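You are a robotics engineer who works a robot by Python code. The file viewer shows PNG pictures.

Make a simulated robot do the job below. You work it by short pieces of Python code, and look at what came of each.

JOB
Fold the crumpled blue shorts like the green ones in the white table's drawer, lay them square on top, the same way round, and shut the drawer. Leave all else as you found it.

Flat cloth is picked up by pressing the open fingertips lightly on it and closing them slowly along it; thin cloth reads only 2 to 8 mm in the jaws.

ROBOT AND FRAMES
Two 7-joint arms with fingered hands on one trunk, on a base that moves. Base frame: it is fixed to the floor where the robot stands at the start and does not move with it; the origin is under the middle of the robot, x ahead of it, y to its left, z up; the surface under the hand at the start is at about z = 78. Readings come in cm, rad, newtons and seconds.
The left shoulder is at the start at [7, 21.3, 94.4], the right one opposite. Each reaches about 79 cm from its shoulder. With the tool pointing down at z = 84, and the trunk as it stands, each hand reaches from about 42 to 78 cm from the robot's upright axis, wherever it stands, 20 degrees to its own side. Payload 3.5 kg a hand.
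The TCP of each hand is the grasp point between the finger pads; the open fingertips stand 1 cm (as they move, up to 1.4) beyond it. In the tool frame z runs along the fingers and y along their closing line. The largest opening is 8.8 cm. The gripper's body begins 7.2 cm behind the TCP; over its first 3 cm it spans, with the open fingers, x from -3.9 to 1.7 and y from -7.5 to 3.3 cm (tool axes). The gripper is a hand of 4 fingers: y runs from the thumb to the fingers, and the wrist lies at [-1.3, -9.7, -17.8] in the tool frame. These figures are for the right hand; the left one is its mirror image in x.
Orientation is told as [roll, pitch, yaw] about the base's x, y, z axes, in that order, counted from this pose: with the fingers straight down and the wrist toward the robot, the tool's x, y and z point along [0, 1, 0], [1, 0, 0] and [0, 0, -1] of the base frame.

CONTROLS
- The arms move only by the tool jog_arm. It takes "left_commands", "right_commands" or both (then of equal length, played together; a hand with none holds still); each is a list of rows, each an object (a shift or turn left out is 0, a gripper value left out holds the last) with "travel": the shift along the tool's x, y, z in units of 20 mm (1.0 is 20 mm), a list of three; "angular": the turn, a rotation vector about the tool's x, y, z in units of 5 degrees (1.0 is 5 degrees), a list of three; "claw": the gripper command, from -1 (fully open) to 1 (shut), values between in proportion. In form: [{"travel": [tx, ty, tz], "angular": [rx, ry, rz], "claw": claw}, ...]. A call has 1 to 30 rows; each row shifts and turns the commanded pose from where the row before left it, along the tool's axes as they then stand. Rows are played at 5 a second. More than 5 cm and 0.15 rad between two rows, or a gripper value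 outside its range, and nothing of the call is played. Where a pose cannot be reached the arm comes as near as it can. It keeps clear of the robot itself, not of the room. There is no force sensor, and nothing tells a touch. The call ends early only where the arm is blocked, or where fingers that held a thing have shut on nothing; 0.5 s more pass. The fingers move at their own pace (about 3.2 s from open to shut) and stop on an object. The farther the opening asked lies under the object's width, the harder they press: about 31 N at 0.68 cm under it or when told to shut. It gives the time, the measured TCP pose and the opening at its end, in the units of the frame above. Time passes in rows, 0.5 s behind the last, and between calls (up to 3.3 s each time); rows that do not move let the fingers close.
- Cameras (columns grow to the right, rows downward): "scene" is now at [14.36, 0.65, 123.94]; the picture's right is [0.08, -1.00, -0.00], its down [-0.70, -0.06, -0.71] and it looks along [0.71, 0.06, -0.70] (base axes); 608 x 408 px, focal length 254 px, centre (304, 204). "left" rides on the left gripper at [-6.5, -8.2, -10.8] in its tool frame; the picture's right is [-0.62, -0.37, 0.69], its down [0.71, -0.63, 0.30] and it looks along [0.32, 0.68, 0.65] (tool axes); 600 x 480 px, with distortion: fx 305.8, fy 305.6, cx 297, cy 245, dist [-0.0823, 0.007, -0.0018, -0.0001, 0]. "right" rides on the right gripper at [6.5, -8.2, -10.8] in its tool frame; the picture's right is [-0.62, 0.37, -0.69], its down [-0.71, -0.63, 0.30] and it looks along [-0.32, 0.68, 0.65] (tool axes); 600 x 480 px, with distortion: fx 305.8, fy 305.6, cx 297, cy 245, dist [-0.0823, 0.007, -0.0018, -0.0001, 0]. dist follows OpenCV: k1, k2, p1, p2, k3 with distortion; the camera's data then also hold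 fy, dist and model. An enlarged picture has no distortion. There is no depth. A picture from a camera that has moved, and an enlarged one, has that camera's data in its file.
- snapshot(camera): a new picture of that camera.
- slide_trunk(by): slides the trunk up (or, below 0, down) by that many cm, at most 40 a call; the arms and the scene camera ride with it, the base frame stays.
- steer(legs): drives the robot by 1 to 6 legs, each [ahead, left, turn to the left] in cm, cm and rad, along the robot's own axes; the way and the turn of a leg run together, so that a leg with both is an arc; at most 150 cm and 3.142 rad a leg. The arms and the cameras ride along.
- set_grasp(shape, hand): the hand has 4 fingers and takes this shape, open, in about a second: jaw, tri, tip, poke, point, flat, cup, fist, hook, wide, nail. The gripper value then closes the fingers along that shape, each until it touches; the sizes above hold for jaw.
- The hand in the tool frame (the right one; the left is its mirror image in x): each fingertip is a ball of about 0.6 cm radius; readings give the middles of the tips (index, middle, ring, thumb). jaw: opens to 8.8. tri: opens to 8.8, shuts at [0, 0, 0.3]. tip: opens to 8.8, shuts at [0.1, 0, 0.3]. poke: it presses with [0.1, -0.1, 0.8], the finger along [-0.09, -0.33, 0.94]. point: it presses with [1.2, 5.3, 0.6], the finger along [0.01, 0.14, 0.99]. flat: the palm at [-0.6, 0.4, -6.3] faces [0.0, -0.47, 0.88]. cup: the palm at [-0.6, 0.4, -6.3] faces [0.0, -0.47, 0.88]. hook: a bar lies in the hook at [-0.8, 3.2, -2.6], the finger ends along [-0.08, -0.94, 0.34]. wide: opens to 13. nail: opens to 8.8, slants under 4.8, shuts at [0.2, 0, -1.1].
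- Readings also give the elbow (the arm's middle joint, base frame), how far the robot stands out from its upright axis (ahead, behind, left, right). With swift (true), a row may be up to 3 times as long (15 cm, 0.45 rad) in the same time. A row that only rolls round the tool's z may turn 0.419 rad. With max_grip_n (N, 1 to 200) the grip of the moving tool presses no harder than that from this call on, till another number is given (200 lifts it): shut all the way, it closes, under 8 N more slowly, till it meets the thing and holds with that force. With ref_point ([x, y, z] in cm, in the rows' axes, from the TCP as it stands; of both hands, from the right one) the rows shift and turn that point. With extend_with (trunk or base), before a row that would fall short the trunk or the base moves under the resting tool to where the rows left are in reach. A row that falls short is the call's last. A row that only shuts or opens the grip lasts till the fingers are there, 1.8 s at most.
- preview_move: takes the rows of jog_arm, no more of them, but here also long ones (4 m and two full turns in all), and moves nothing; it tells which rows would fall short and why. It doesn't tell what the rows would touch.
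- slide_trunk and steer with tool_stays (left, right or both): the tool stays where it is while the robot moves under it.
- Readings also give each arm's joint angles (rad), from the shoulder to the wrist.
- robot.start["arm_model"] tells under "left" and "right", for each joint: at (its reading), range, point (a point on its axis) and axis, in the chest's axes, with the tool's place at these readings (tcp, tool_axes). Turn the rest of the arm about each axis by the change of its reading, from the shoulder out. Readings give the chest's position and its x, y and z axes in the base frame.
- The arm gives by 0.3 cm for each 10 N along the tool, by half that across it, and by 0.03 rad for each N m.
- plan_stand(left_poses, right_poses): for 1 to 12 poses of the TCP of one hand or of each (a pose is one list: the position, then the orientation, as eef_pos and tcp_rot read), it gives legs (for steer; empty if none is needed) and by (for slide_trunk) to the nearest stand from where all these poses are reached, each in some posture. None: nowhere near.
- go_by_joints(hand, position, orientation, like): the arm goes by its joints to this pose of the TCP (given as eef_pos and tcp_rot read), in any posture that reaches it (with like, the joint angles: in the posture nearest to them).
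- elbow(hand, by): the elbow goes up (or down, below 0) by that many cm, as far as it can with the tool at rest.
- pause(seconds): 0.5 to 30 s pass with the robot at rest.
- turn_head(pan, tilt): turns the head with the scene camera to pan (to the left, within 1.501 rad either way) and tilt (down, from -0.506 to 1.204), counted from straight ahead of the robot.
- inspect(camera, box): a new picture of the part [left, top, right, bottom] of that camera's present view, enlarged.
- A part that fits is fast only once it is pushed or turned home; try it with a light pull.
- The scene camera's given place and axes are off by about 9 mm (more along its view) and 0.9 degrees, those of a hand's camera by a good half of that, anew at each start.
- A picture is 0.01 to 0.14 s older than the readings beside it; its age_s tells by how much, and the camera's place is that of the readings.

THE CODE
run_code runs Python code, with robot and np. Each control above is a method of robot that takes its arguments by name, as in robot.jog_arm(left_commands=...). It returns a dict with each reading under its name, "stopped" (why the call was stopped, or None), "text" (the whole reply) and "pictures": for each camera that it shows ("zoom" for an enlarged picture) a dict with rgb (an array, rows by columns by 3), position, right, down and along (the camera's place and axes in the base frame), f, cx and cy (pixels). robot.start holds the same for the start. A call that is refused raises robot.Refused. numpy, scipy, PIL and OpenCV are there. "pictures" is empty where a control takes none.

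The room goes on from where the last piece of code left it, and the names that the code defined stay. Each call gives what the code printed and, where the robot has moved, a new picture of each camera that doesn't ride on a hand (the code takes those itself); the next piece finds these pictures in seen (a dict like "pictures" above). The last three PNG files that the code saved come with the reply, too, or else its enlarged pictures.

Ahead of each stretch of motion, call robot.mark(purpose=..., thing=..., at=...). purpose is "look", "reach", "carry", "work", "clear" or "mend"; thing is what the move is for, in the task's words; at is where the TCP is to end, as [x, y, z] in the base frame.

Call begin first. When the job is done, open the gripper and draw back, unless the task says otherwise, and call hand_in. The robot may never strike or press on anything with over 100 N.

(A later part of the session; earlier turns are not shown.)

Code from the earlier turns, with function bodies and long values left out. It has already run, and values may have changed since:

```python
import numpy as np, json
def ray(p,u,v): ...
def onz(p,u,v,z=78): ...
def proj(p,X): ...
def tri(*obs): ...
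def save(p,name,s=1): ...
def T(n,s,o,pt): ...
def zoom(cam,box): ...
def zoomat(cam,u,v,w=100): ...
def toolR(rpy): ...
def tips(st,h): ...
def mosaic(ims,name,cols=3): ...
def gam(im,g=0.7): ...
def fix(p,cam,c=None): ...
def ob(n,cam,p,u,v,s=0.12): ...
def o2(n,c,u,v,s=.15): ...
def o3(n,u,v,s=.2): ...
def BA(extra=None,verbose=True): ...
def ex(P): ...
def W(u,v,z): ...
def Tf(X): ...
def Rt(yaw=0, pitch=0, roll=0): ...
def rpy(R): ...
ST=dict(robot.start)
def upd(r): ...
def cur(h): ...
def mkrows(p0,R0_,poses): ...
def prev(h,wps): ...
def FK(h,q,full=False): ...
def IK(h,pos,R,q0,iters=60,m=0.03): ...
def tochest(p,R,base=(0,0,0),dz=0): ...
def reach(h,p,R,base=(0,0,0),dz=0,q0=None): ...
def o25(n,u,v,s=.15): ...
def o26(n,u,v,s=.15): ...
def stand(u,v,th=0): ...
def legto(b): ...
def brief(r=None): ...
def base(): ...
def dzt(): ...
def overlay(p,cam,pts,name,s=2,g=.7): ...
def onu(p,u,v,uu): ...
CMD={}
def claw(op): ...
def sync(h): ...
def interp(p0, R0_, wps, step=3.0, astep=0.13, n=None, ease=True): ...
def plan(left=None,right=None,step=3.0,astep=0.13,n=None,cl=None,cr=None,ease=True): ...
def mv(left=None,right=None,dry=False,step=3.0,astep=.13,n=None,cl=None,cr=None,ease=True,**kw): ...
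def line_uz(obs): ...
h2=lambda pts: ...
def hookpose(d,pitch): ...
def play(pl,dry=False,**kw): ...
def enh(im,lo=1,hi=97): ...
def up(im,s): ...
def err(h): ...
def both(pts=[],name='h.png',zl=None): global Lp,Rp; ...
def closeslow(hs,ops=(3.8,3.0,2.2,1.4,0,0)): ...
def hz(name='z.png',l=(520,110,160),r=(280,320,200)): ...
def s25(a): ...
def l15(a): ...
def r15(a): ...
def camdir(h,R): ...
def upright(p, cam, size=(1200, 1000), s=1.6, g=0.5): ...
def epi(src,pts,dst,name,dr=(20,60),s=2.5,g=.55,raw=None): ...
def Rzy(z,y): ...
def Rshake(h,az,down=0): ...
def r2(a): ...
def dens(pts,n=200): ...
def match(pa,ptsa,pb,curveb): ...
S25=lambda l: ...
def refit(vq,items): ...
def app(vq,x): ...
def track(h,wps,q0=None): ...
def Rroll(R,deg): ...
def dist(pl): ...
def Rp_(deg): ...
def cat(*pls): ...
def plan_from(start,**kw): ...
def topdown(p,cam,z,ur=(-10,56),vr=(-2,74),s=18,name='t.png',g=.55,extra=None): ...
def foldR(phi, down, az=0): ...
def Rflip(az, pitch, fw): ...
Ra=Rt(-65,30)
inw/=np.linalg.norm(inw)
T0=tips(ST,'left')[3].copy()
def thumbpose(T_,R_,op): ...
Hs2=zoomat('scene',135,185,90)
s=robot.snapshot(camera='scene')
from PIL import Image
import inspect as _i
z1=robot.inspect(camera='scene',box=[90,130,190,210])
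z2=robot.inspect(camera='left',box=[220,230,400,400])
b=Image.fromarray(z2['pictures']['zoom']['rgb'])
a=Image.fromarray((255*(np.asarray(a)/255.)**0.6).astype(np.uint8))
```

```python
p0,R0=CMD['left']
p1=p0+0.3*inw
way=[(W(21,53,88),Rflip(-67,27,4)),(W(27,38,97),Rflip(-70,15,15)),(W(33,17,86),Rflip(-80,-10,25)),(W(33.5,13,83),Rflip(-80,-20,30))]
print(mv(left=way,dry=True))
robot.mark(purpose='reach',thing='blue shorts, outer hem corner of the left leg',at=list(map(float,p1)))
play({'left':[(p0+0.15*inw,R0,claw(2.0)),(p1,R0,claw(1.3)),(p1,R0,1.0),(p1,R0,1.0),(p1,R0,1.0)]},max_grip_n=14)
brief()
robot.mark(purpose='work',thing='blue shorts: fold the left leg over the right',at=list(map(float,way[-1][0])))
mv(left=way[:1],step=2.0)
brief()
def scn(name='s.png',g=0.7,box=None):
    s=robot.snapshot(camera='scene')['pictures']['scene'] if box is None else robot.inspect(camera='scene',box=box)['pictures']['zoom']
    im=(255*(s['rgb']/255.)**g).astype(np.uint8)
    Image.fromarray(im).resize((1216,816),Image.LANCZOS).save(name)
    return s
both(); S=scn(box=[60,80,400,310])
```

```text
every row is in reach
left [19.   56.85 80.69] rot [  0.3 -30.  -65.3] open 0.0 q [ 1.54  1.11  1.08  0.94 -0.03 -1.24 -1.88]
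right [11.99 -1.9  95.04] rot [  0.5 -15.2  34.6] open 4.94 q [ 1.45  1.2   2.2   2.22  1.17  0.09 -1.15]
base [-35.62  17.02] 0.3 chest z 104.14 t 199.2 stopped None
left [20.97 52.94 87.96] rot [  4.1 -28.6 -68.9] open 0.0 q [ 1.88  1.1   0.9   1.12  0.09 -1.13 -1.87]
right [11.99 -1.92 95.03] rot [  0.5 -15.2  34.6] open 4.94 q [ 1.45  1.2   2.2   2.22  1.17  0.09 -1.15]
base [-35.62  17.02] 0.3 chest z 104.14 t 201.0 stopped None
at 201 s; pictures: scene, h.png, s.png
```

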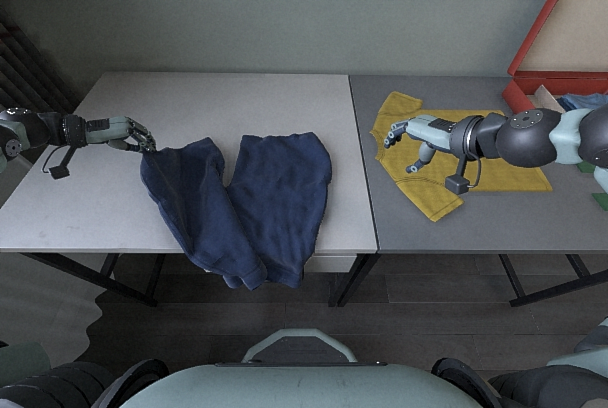

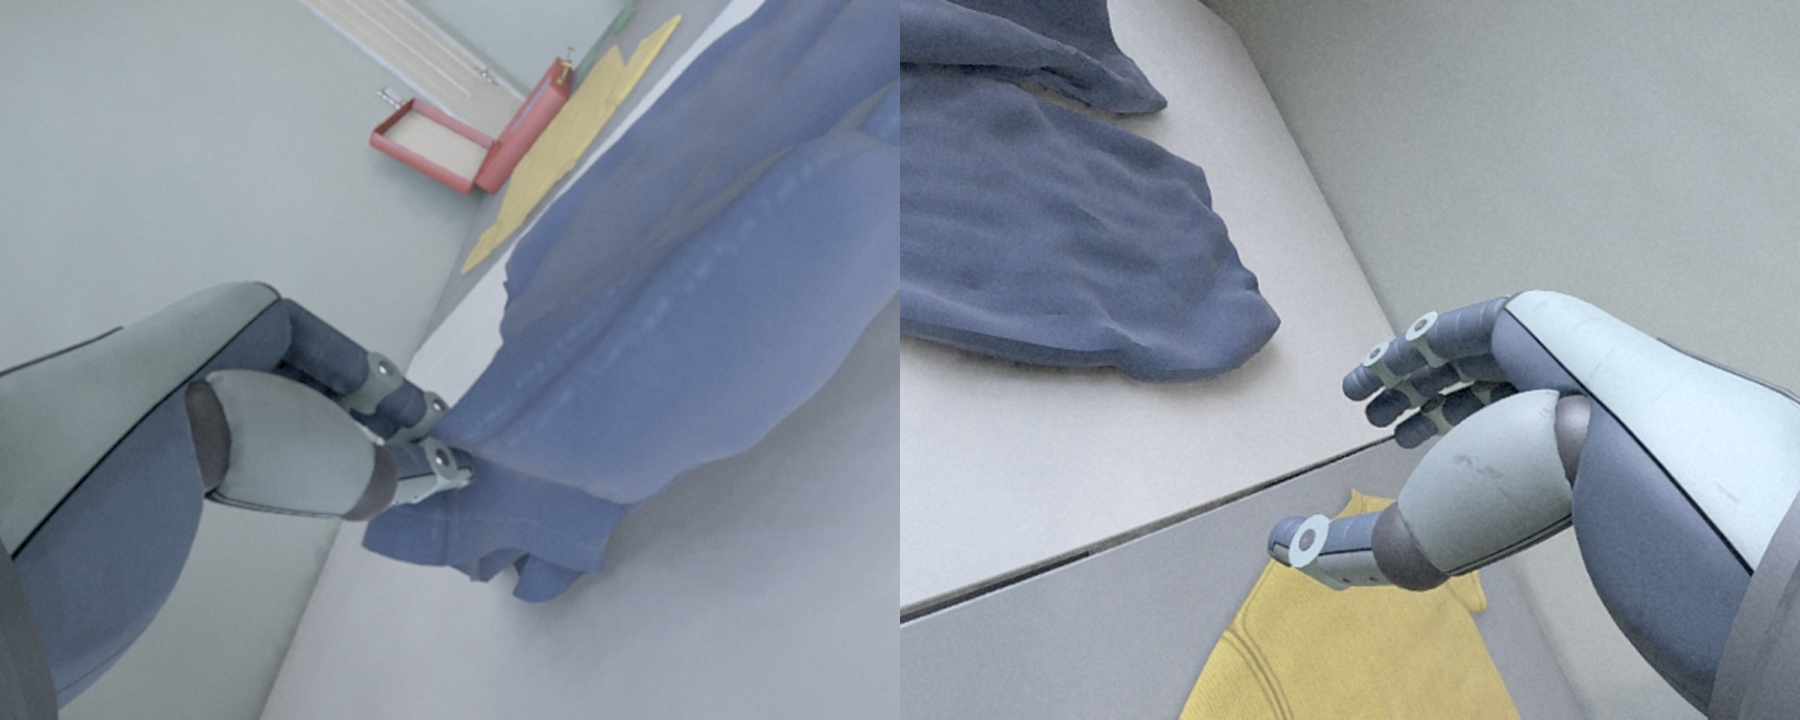

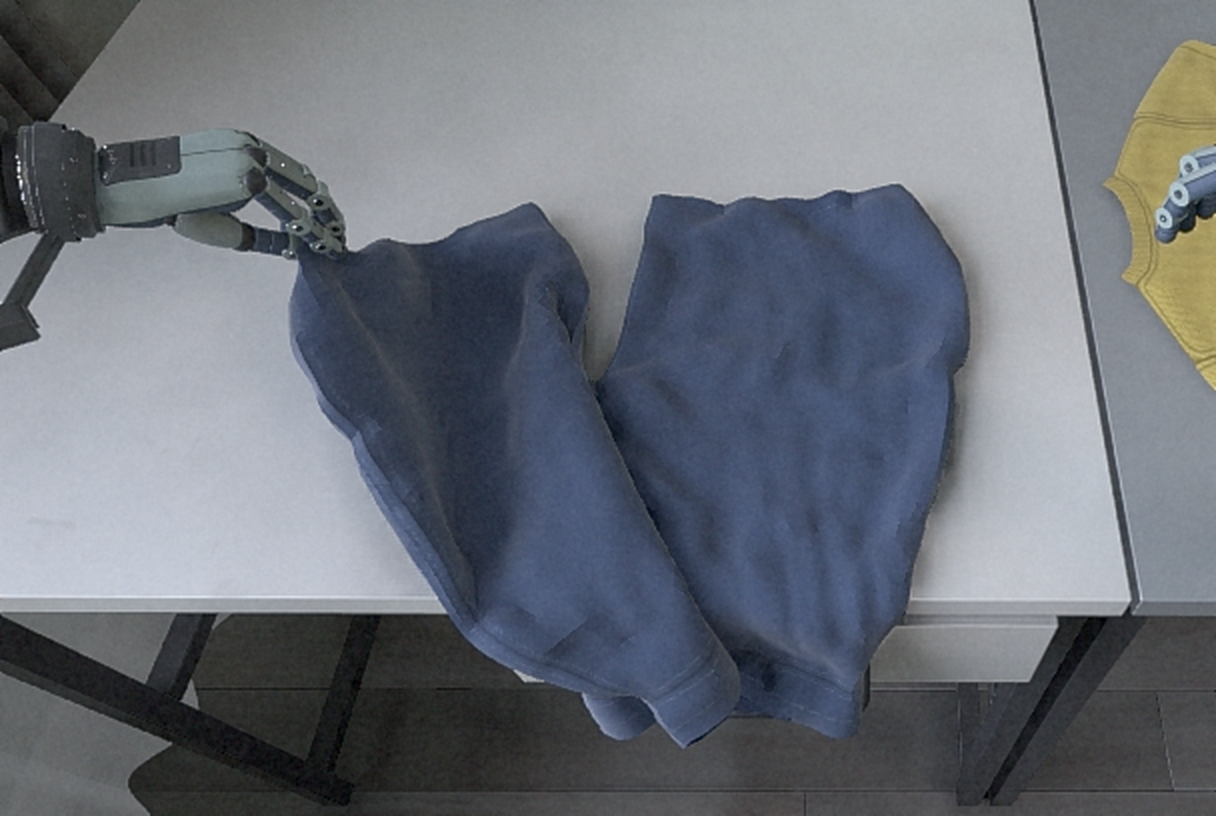

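```python
mv(left=[(W(25,45,96),Rflip(-69,20,10)),(W(28,36,98.5),Rflip(-72,12,16)),(W(30.5,26,95),Rflip(-76,2,21))],step=2.5)
brief()
both(); S=scn(box=[100,60,440,290])
```

```text
left [30.44 25.84 95.08] rot [ 20.7  -6.8 -77.7] open 0.0 q [ 2.09  0.42  0.93  1.2   0.35 -0.57 -1.76]
right [11.93 -2.05 95.02] rot [  0.2 -14.9  34.8] open 4.94 q [ 1.45  1.2   2.2   2.23  1.18  0.09 -1.14]
base [-35.62  17.02] 0.3 chest z 104.25 t 204.9 stopped None
at 205 s; pictures: scene, h.png, s.png
```

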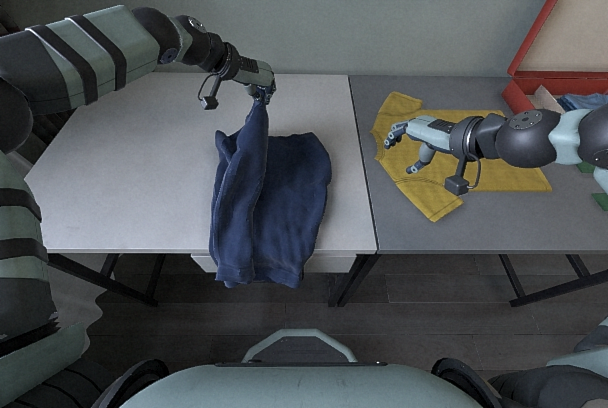

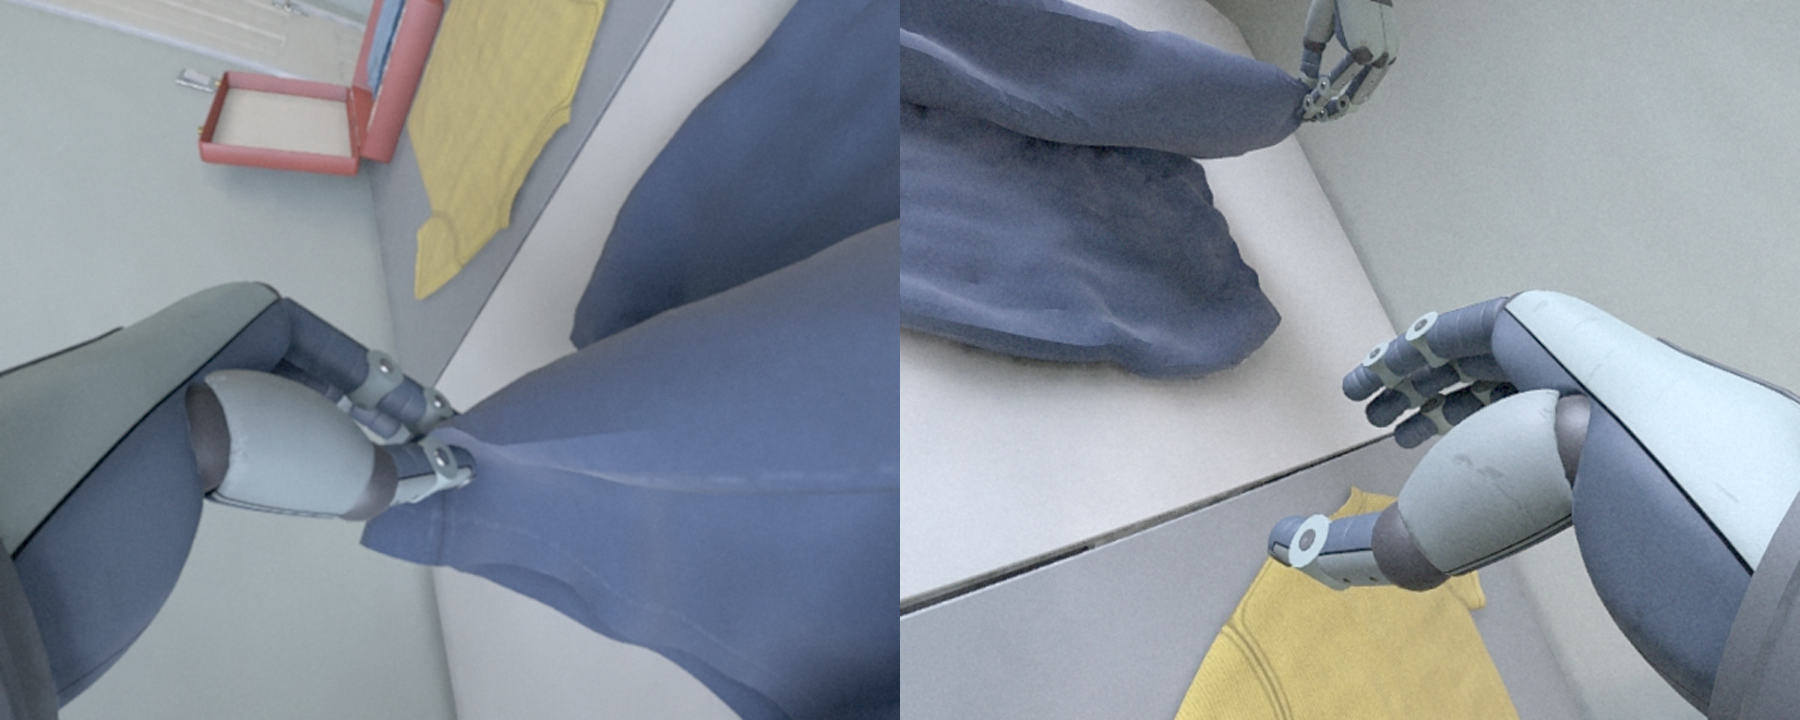

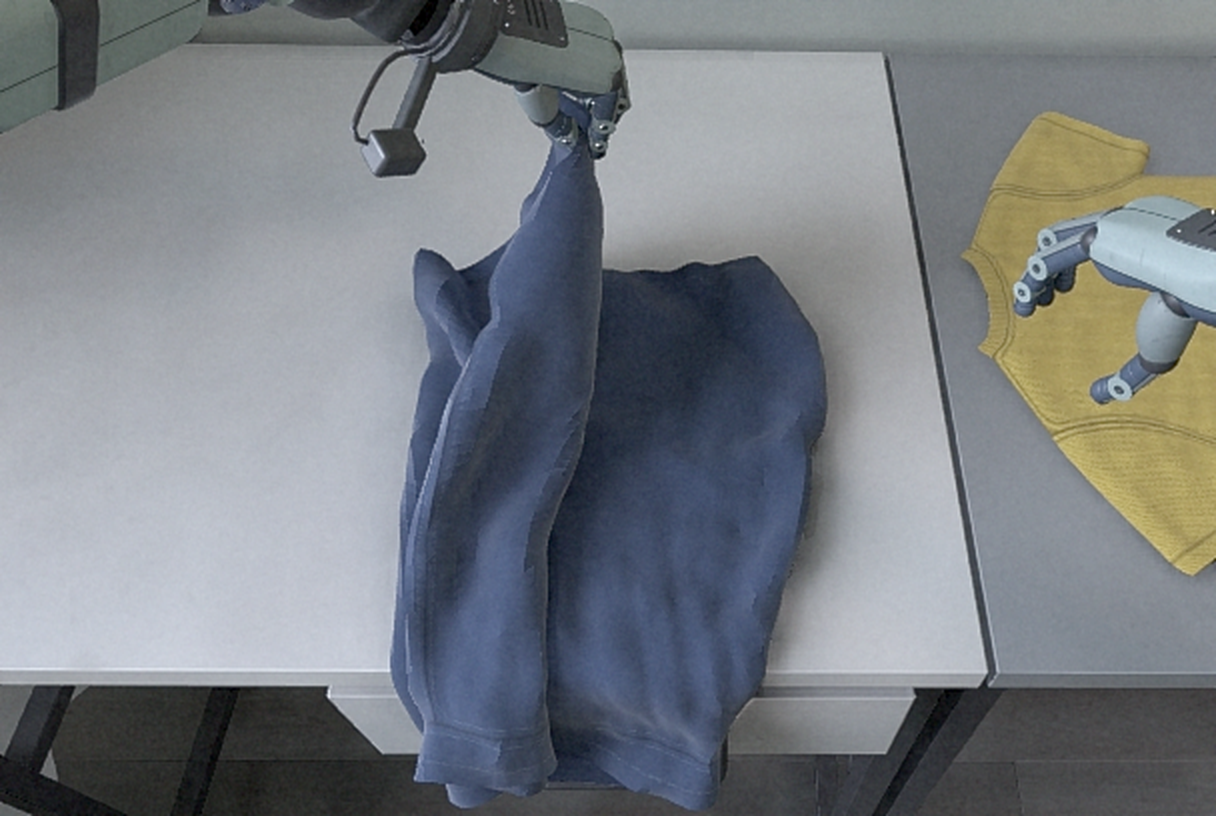

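```python
way=[(W(32,19,90.5),Rflip(-78,-7,24)),(W(33,14,85.5),Rflip(-80,-15,28)),(W(33,12.5,82.8),Rflip(-80,-20,30))]
print(mv(left=way,dry=True))
mv(left=way,step=2.2)
brief()
both(); S=scn(box=[130,80,430,300])
```

```text
every row is in reach
left [32.99 12.48 82.89] rot [ 30.3  12.4 -71.3] open 0.0 q [ 1.83 -0.25  0.74  0.7   0.52 -0.39 -1.66]
right [11.97 -2.07 95.03] rot [  0.2 -14.9  34.8] open 4.94 q [ 1.45  1.2   2.2   2.23  1.18  0.1  -1.14]
base [-35.62  17.02] 0.3 chest z 104.31 t 208.2 stopped None
at 208 s; pictures: scene, h.png, s.png
```

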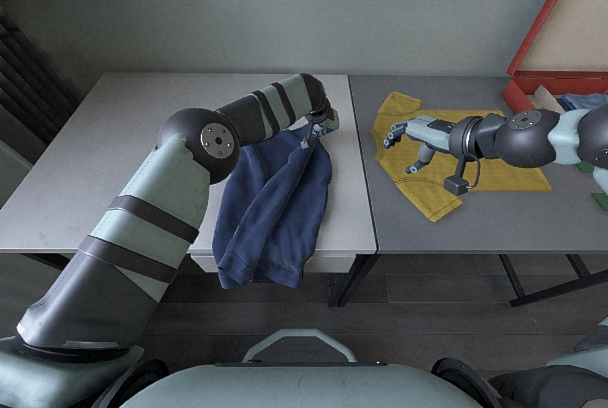

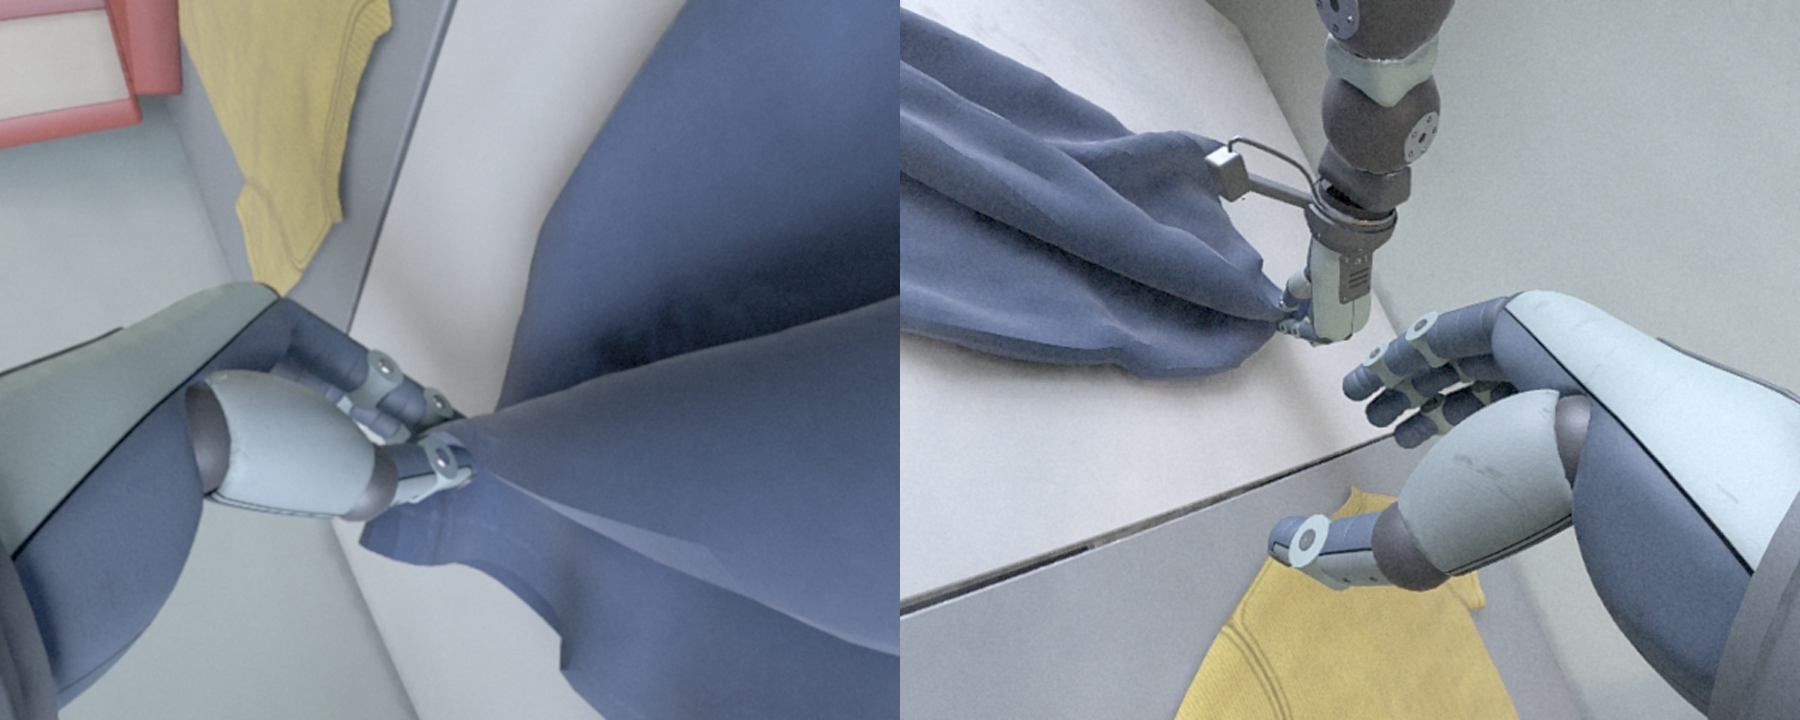

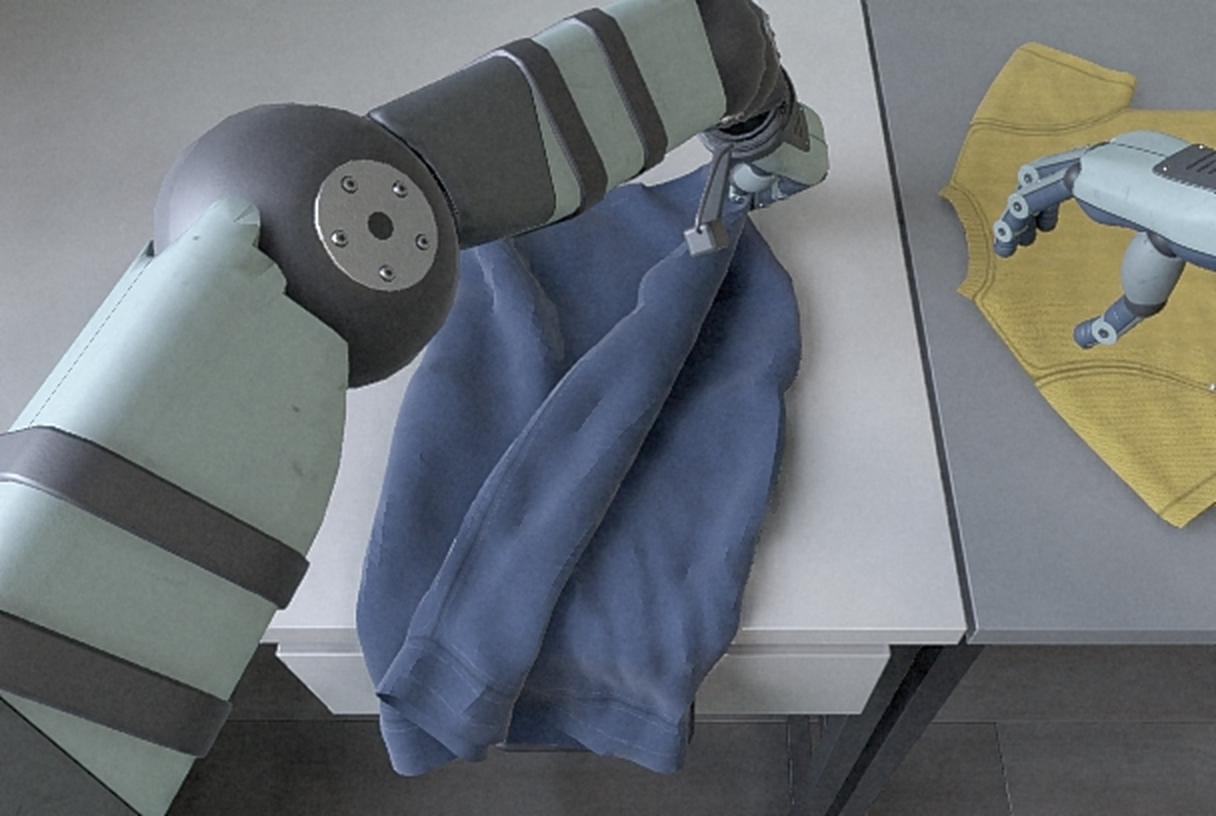

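```python
p0,R0=CMD['left']
robot.mark(purpose='clear',thing='blue shorts',at=list(map(float,W(8,46,98))))
play({'left':[(p0,R0,claw(2.0)),(p0+W(0,-0.5,0)-W(0,0,0),R0,claw(3.5)),(p0+W(0.3,-1.2,0.3)-W(0,0,0),R0,claw(4.2))]})
way=[(W(33,9,87),Rflip(-80,-18,28)),(W(30,13,96),Rflip(-70,-5,18)),(W(18,34,100),Rt(-45,15)),(W(10,46,96),Rt(-25,30))]
print(mv(left=way,dry=True))
mv(left=way,step=4,astep=0.14,cl=claw(4.5))
brief()
both(); S=scn(box=[150,100,420,310])
```

```text
every row is in reach
left [ 9.87 46.15 95.95] rot [  0.1 -30.  -24.9] open 4.41 q [ 2.32  1.74  1.19  2.33  0.76  0.08 -1.37]
right [11.96 -1.96 95.02] rot [  0.1 -14.9  34.8] open 4.94 q [ 1.45  1.2   2.2   2.22  1.18  0.09 -1.15]
base [-35.62  17.02] 0.3 chest z 104.2 t 213.4 stopped None
at 213 s; pictures: scene, h.png, s.png
```

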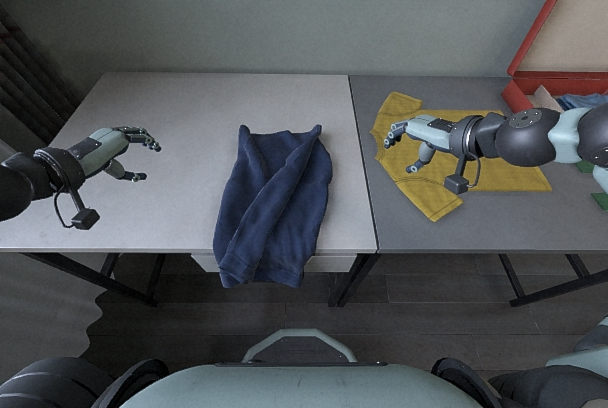

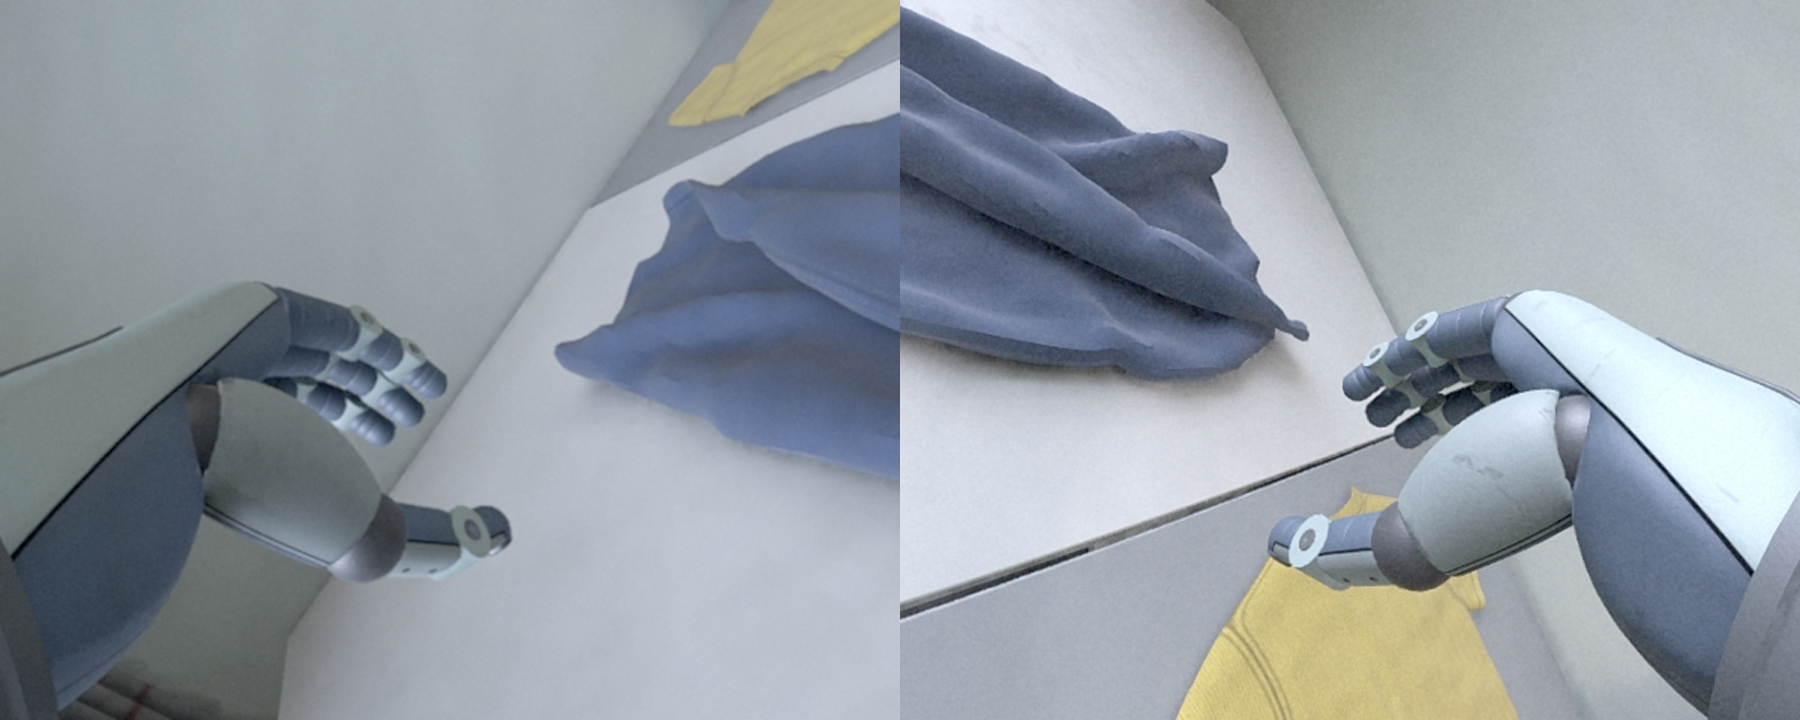

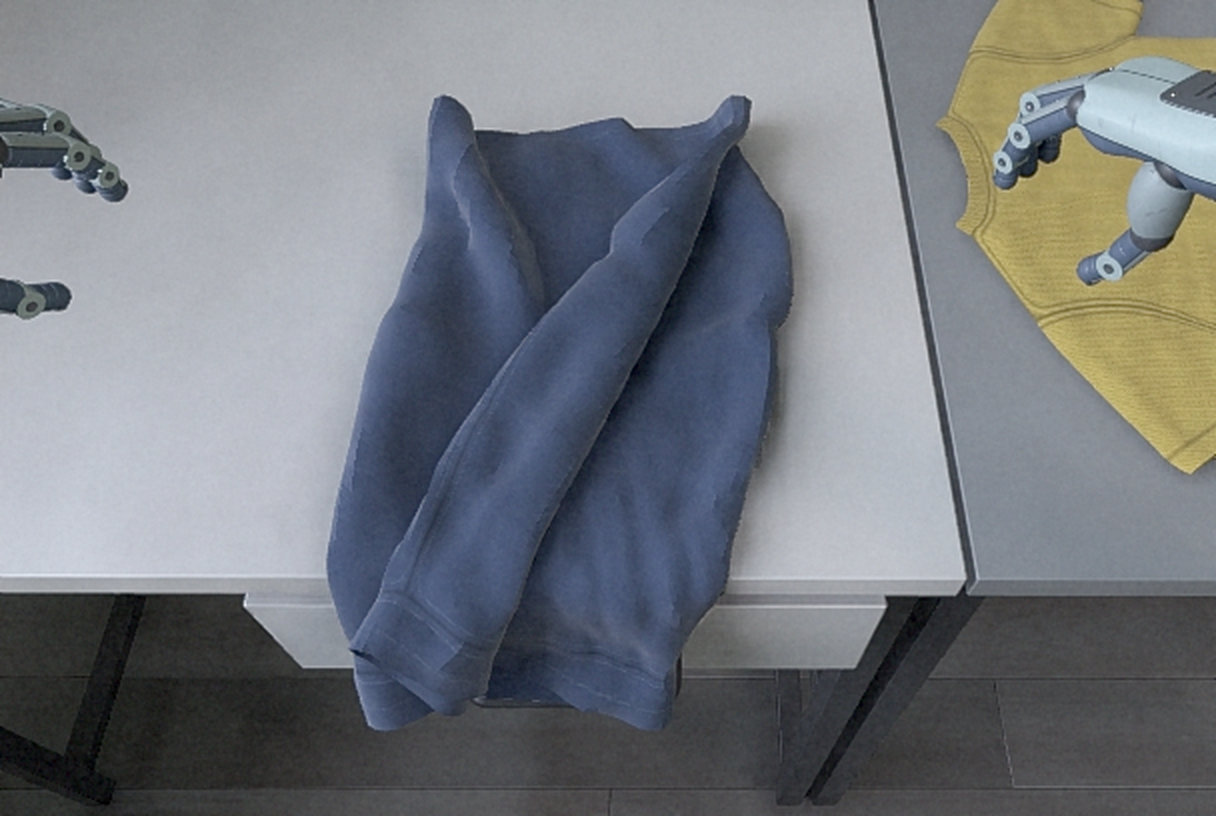

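```python
Z1=scn('a.png',0.6,box=[205,235,315,305])
S1=robot.snapshot(camera='scene')['pictures']['scene']
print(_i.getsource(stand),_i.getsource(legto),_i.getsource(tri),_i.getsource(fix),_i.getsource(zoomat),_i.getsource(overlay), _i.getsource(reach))
print(legto(stand(-60,19)))
```

```text
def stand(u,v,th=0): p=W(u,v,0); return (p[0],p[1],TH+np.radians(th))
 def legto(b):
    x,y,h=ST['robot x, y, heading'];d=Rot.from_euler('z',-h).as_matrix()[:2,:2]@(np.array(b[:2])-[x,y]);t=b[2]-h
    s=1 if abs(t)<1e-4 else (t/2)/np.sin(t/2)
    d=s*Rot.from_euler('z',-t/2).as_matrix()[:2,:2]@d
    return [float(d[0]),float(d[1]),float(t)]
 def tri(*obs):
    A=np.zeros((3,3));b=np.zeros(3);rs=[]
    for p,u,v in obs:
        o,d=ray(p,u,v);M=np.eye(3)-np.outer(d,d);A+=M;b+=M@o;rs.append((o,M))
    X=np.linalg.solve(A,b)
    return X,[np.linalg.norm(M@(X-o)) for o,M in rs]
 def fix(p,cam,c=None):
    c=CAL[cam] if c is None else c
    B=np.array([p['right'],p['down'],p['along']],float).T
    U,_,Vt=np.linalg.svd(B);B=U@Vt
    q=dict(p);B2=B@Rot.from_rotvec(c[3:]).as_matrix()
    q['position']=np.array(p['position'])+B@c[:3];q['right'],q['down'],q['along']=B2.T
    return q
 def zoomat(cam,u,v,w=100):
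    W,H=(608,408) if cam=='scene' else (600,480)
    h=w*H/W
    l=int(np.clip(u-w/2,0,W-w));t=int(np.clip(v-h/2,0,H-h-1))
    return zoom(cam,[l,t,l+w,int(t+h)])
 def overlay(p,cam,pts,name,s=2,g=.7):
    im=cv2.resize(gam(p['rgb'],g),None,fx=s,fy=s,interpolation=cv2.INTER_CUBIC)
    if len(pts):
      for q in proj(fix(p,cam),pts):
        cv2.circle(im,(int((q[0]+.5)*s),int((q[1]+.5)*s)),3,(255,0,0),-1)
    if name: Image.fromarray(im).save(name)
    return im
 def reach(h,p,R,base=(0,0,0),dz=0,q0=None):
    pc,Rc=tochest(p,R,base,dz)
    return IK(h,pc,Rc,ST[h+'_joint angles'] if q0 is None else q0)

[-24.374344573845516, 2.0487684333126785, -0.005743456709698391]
at 213 s; pictures: a.png
```

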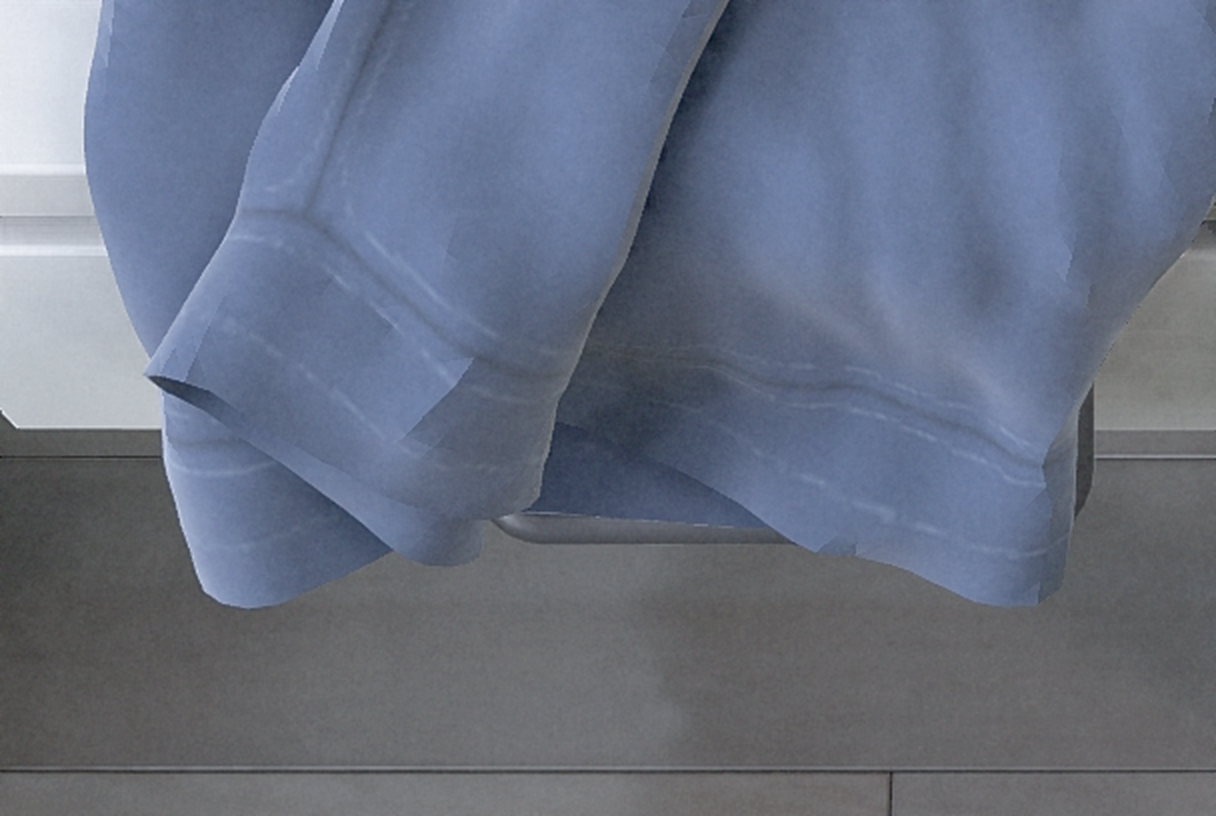

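```python
robot.mark(purpose='reach',thing='blue shorts, top waist corner',at=list(map(float,W(-7,33,82))))
r=upd(robot.steer(legs=[legto(stand(-59,19))])); sync('left'); sync('right'); brief()
S2=robot.snapshot(camera='scene')['pictures']['scene']
q=proj(fix(S2,'scene'),[W(-7,27,79)])[0]; print(q)
Z2=scn('a.png',0.6,box=[int(q[0]-45),int(q[1]-32),int(q[0]+45),int(q[1]+28)])
both()
```

```text
left [-13.31  47.63  96.01] rot [  0.1 -30.  -25.6] open 4.41 q [ 2.32  1.74  1.19  2.34  0.76  0.08 -1.37]
right [-11.63  -0.41  95.02] rot [  0.1 -14.9  34.2] open 4.94 q [ 1.45  1.2   2.2   2.22  1.18  0.09 -1.15]
base [-58.94  18.86] -0.1 chest z 104.2 t 215.7 stopped None
[268.69 186.51]
at 216 s; pictures: scene, a.png, h.png
```

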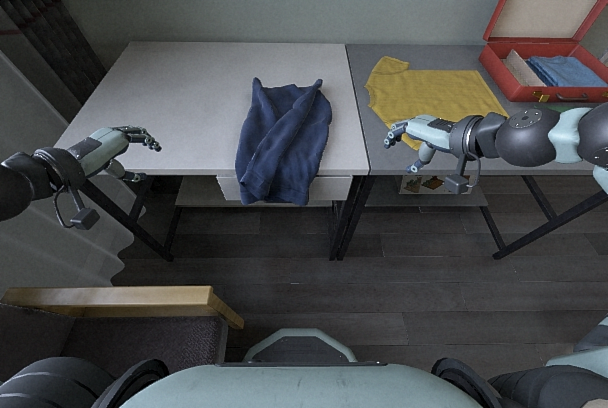

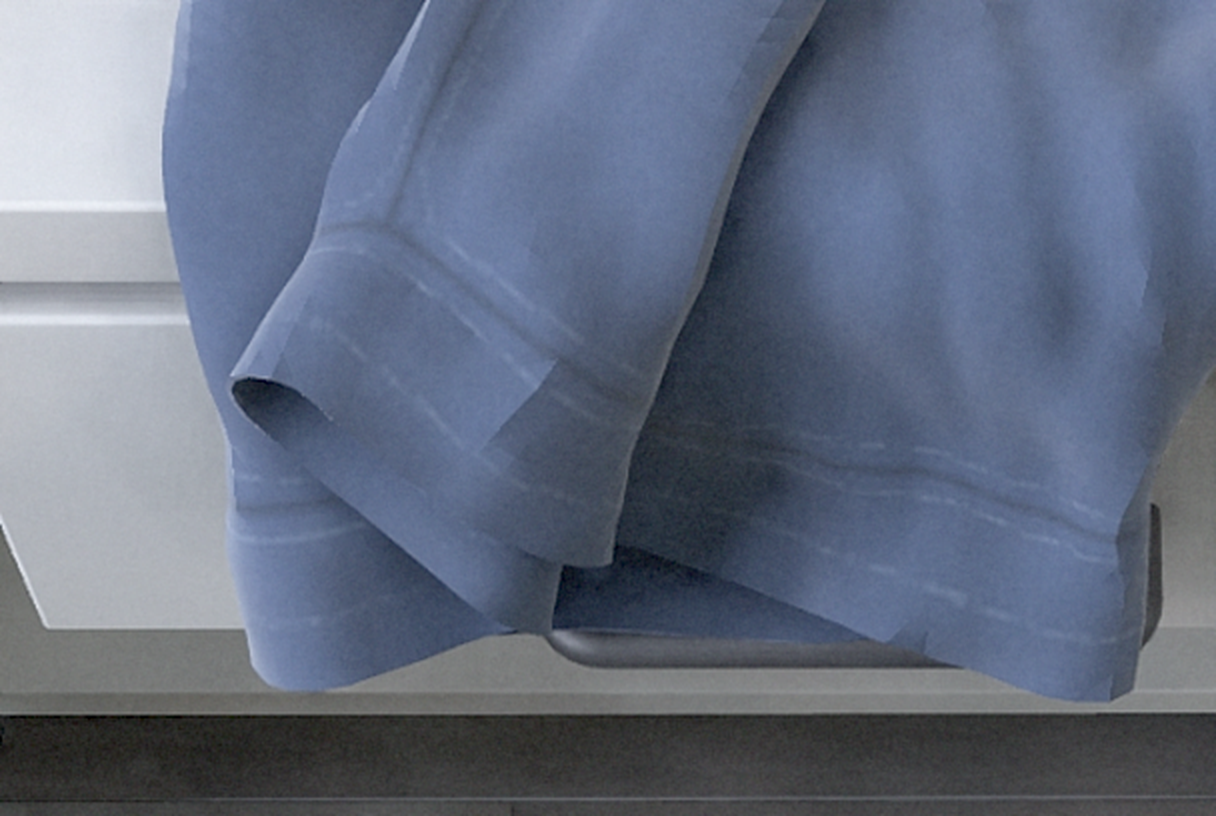

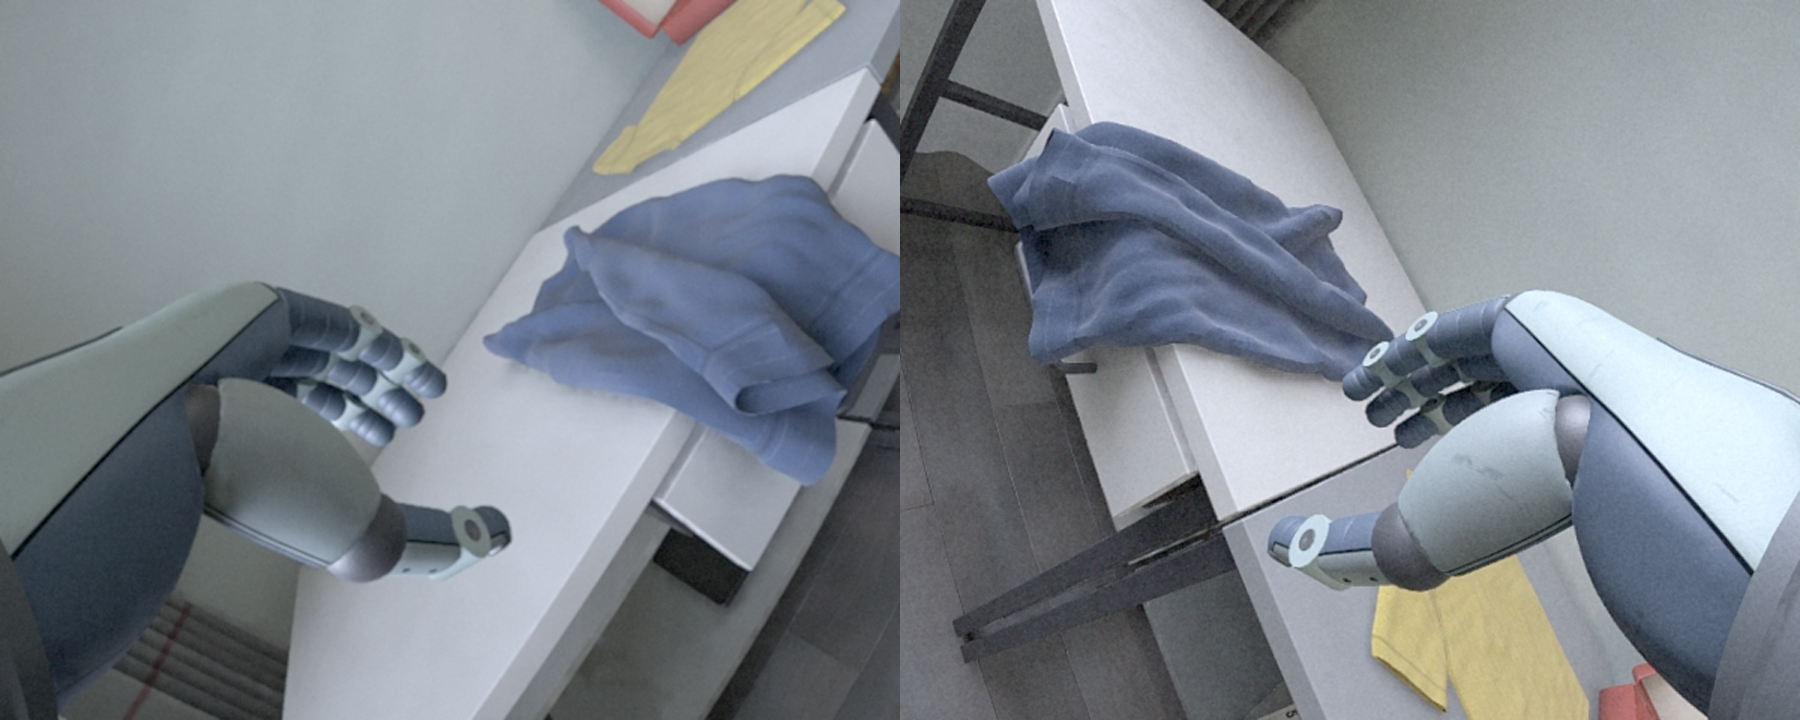

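```python
ZL=zoom('left',[430,170,600,340]); ZR=zoom('right',[30,70,230,260])
for z,nm in((ZL,'a.png'),(ZR,'b.png')):
    print(z['rgb'].shape)
    Image.fromarray(gam(z['rgb'],0.7)).resize((z['rgb'].shape[1]*2,z['rgb'].shape[0]*2),Image.LANCZOS).save(nm)
```

```text
(479, 600, 3)
(479, 600, 3)
at 216 s; pictures: a.png, b.png
```

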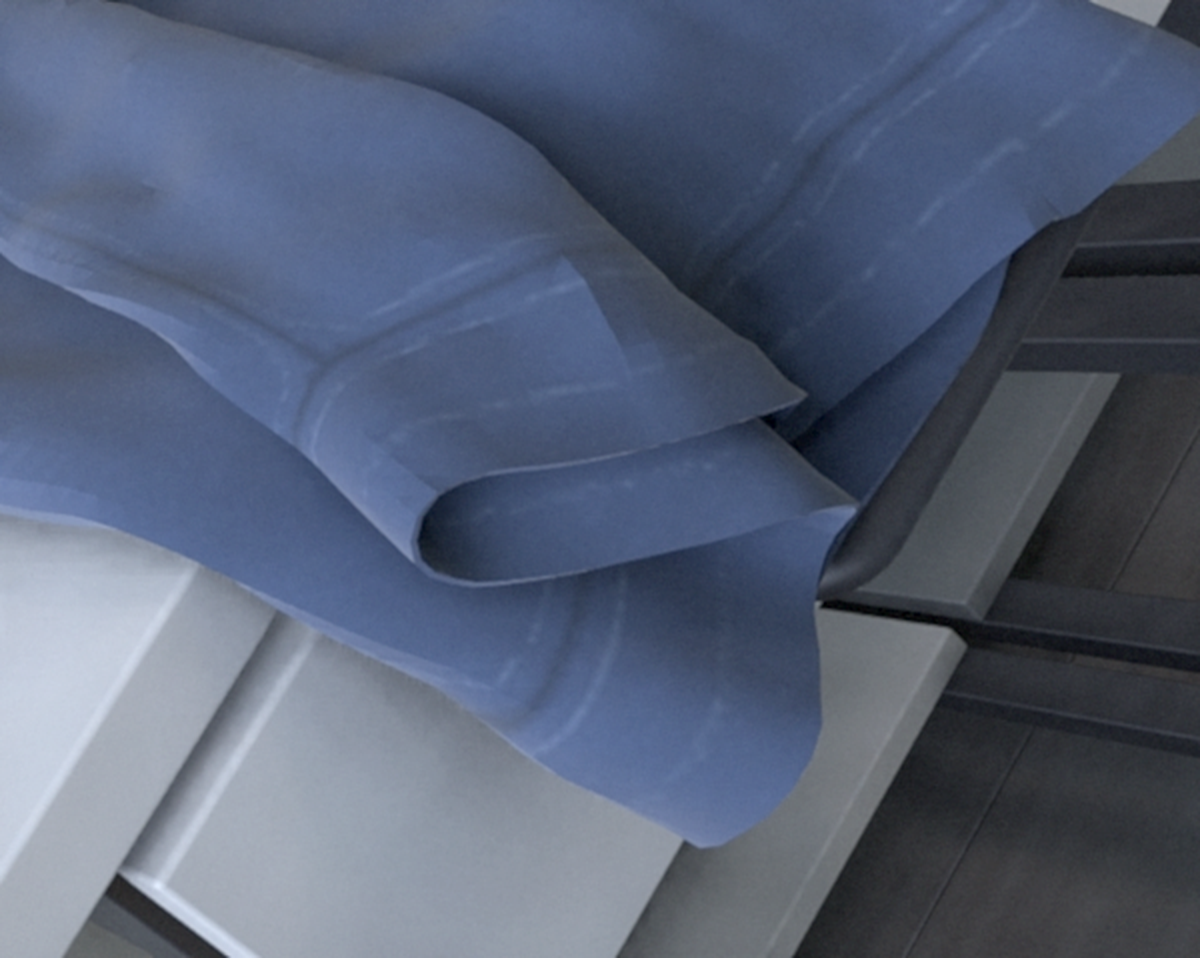

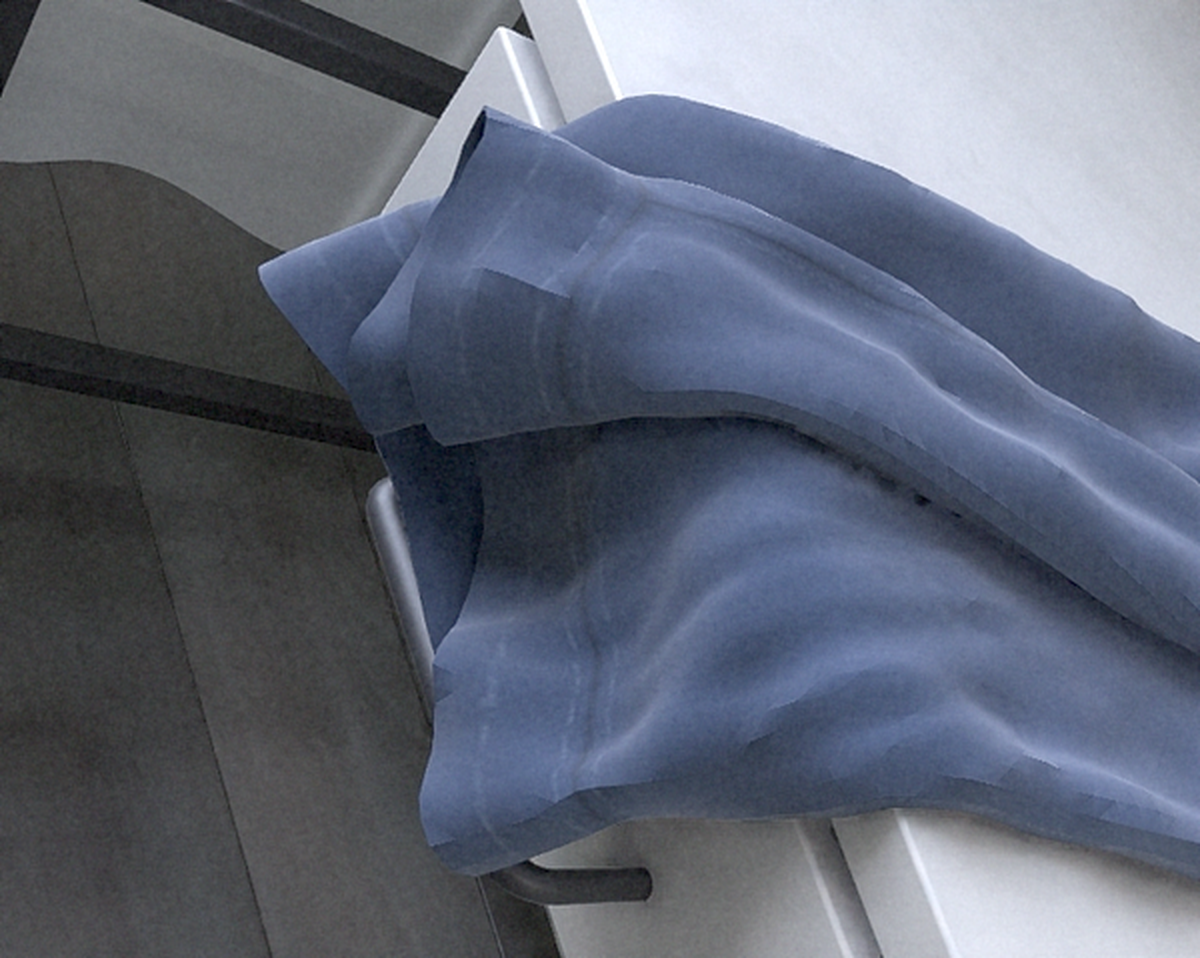

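```python
z1=fix(Z1,'scene');z2=fix(Z2,'scene');zl=fix(ZL,'left');zr=fix(ZR,'right')
def T3(*o):
    X,e=tri(*[(p,u/2-.25,v/2-.25) for p,u,v in o]); return Tf(X).round(1),np.round(e,2)
print('C1',T3((z1,148,376),(z2,232,380),(zr,486,108)))
print('seam j',T3((z1,305,212),(z2,388,225),(zl,322,368)),T3((z1,305,212),(z2,388,225),(zr,650,200)))
print('notch',T3((z1,472,358),(z2,556,361),(zl,563,255),(zr,570,297)))
print('notch2',T3((z1,400,440),(z2,486,450),(zr,486,268)))
print('ridge',T3((z1,538,505),(z2,612,562),(zl,806,396),(zr,442,443)))
print('inner ridge',T3((z1,440,566),(z2,535,632),(zl,856,508)))
print('centre',T3((z1,240,607),(z2,290,690),(zr,260,270)))
print('C2',T3((z1,1040,603),(z2,1112,700),(zr,440,860)))
print('C2 seam',T3((z1,1043,468),(z2,1116,540),(zr,585,790)))
print('n3',T3((z1,855,548),(z2,925,640),(zl,1058,218),(zr,440,665)))
print('handle L',T3((z2,570,640),(zl,830,590),(zr,375,495)))
```

```text
C1 (array([-4. , 35. , 77.1]), array([0.14, 0.02, 0.15]))
seam j (array([-1.3, 32.1, 79.3]), array([0.27, 0.47, 0.74])) (array([-1.2, 32.1, 78.5]), array([0.11, 0.05, 0.1 ]))
notch (array([-3.7, 28.5, 77.9]), array([0.27, 0.33, 0.83, 0.35]))
notch2 (array([-5. , 30.1, 76.1]), array([0.17, 0.09, 0.2 ]))
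ridge (array([-4.8, 27.9, 72.4]), array([0.47, 0.29, 0.82, 0.36]))
inner ridge (array([-6.2, 29.8, 72. ]), array([0.29, 0.54, 0.66]))
centre (array([-6.5, 34.8, 69.5]), array([0.16, 0.14, 0.11]))
C2 (array([-5.9, 17.4, 68.1]), array([0.22, 0.07, 0.17]))
C2 seam (array([-4.1, 17.4, 71.7]), array([0.16, 0.04, 0.2 ]))
n3 (array([-5.4, 21.7, 70.3]), array([0.25, 0.38, 0.7 , 0.22]))
handle L (array([-3.7, 29.5, 67.7]), array([0.31, 0.89, 0.58]))
at 216 s; pictures: none, as the robot has not moved
```

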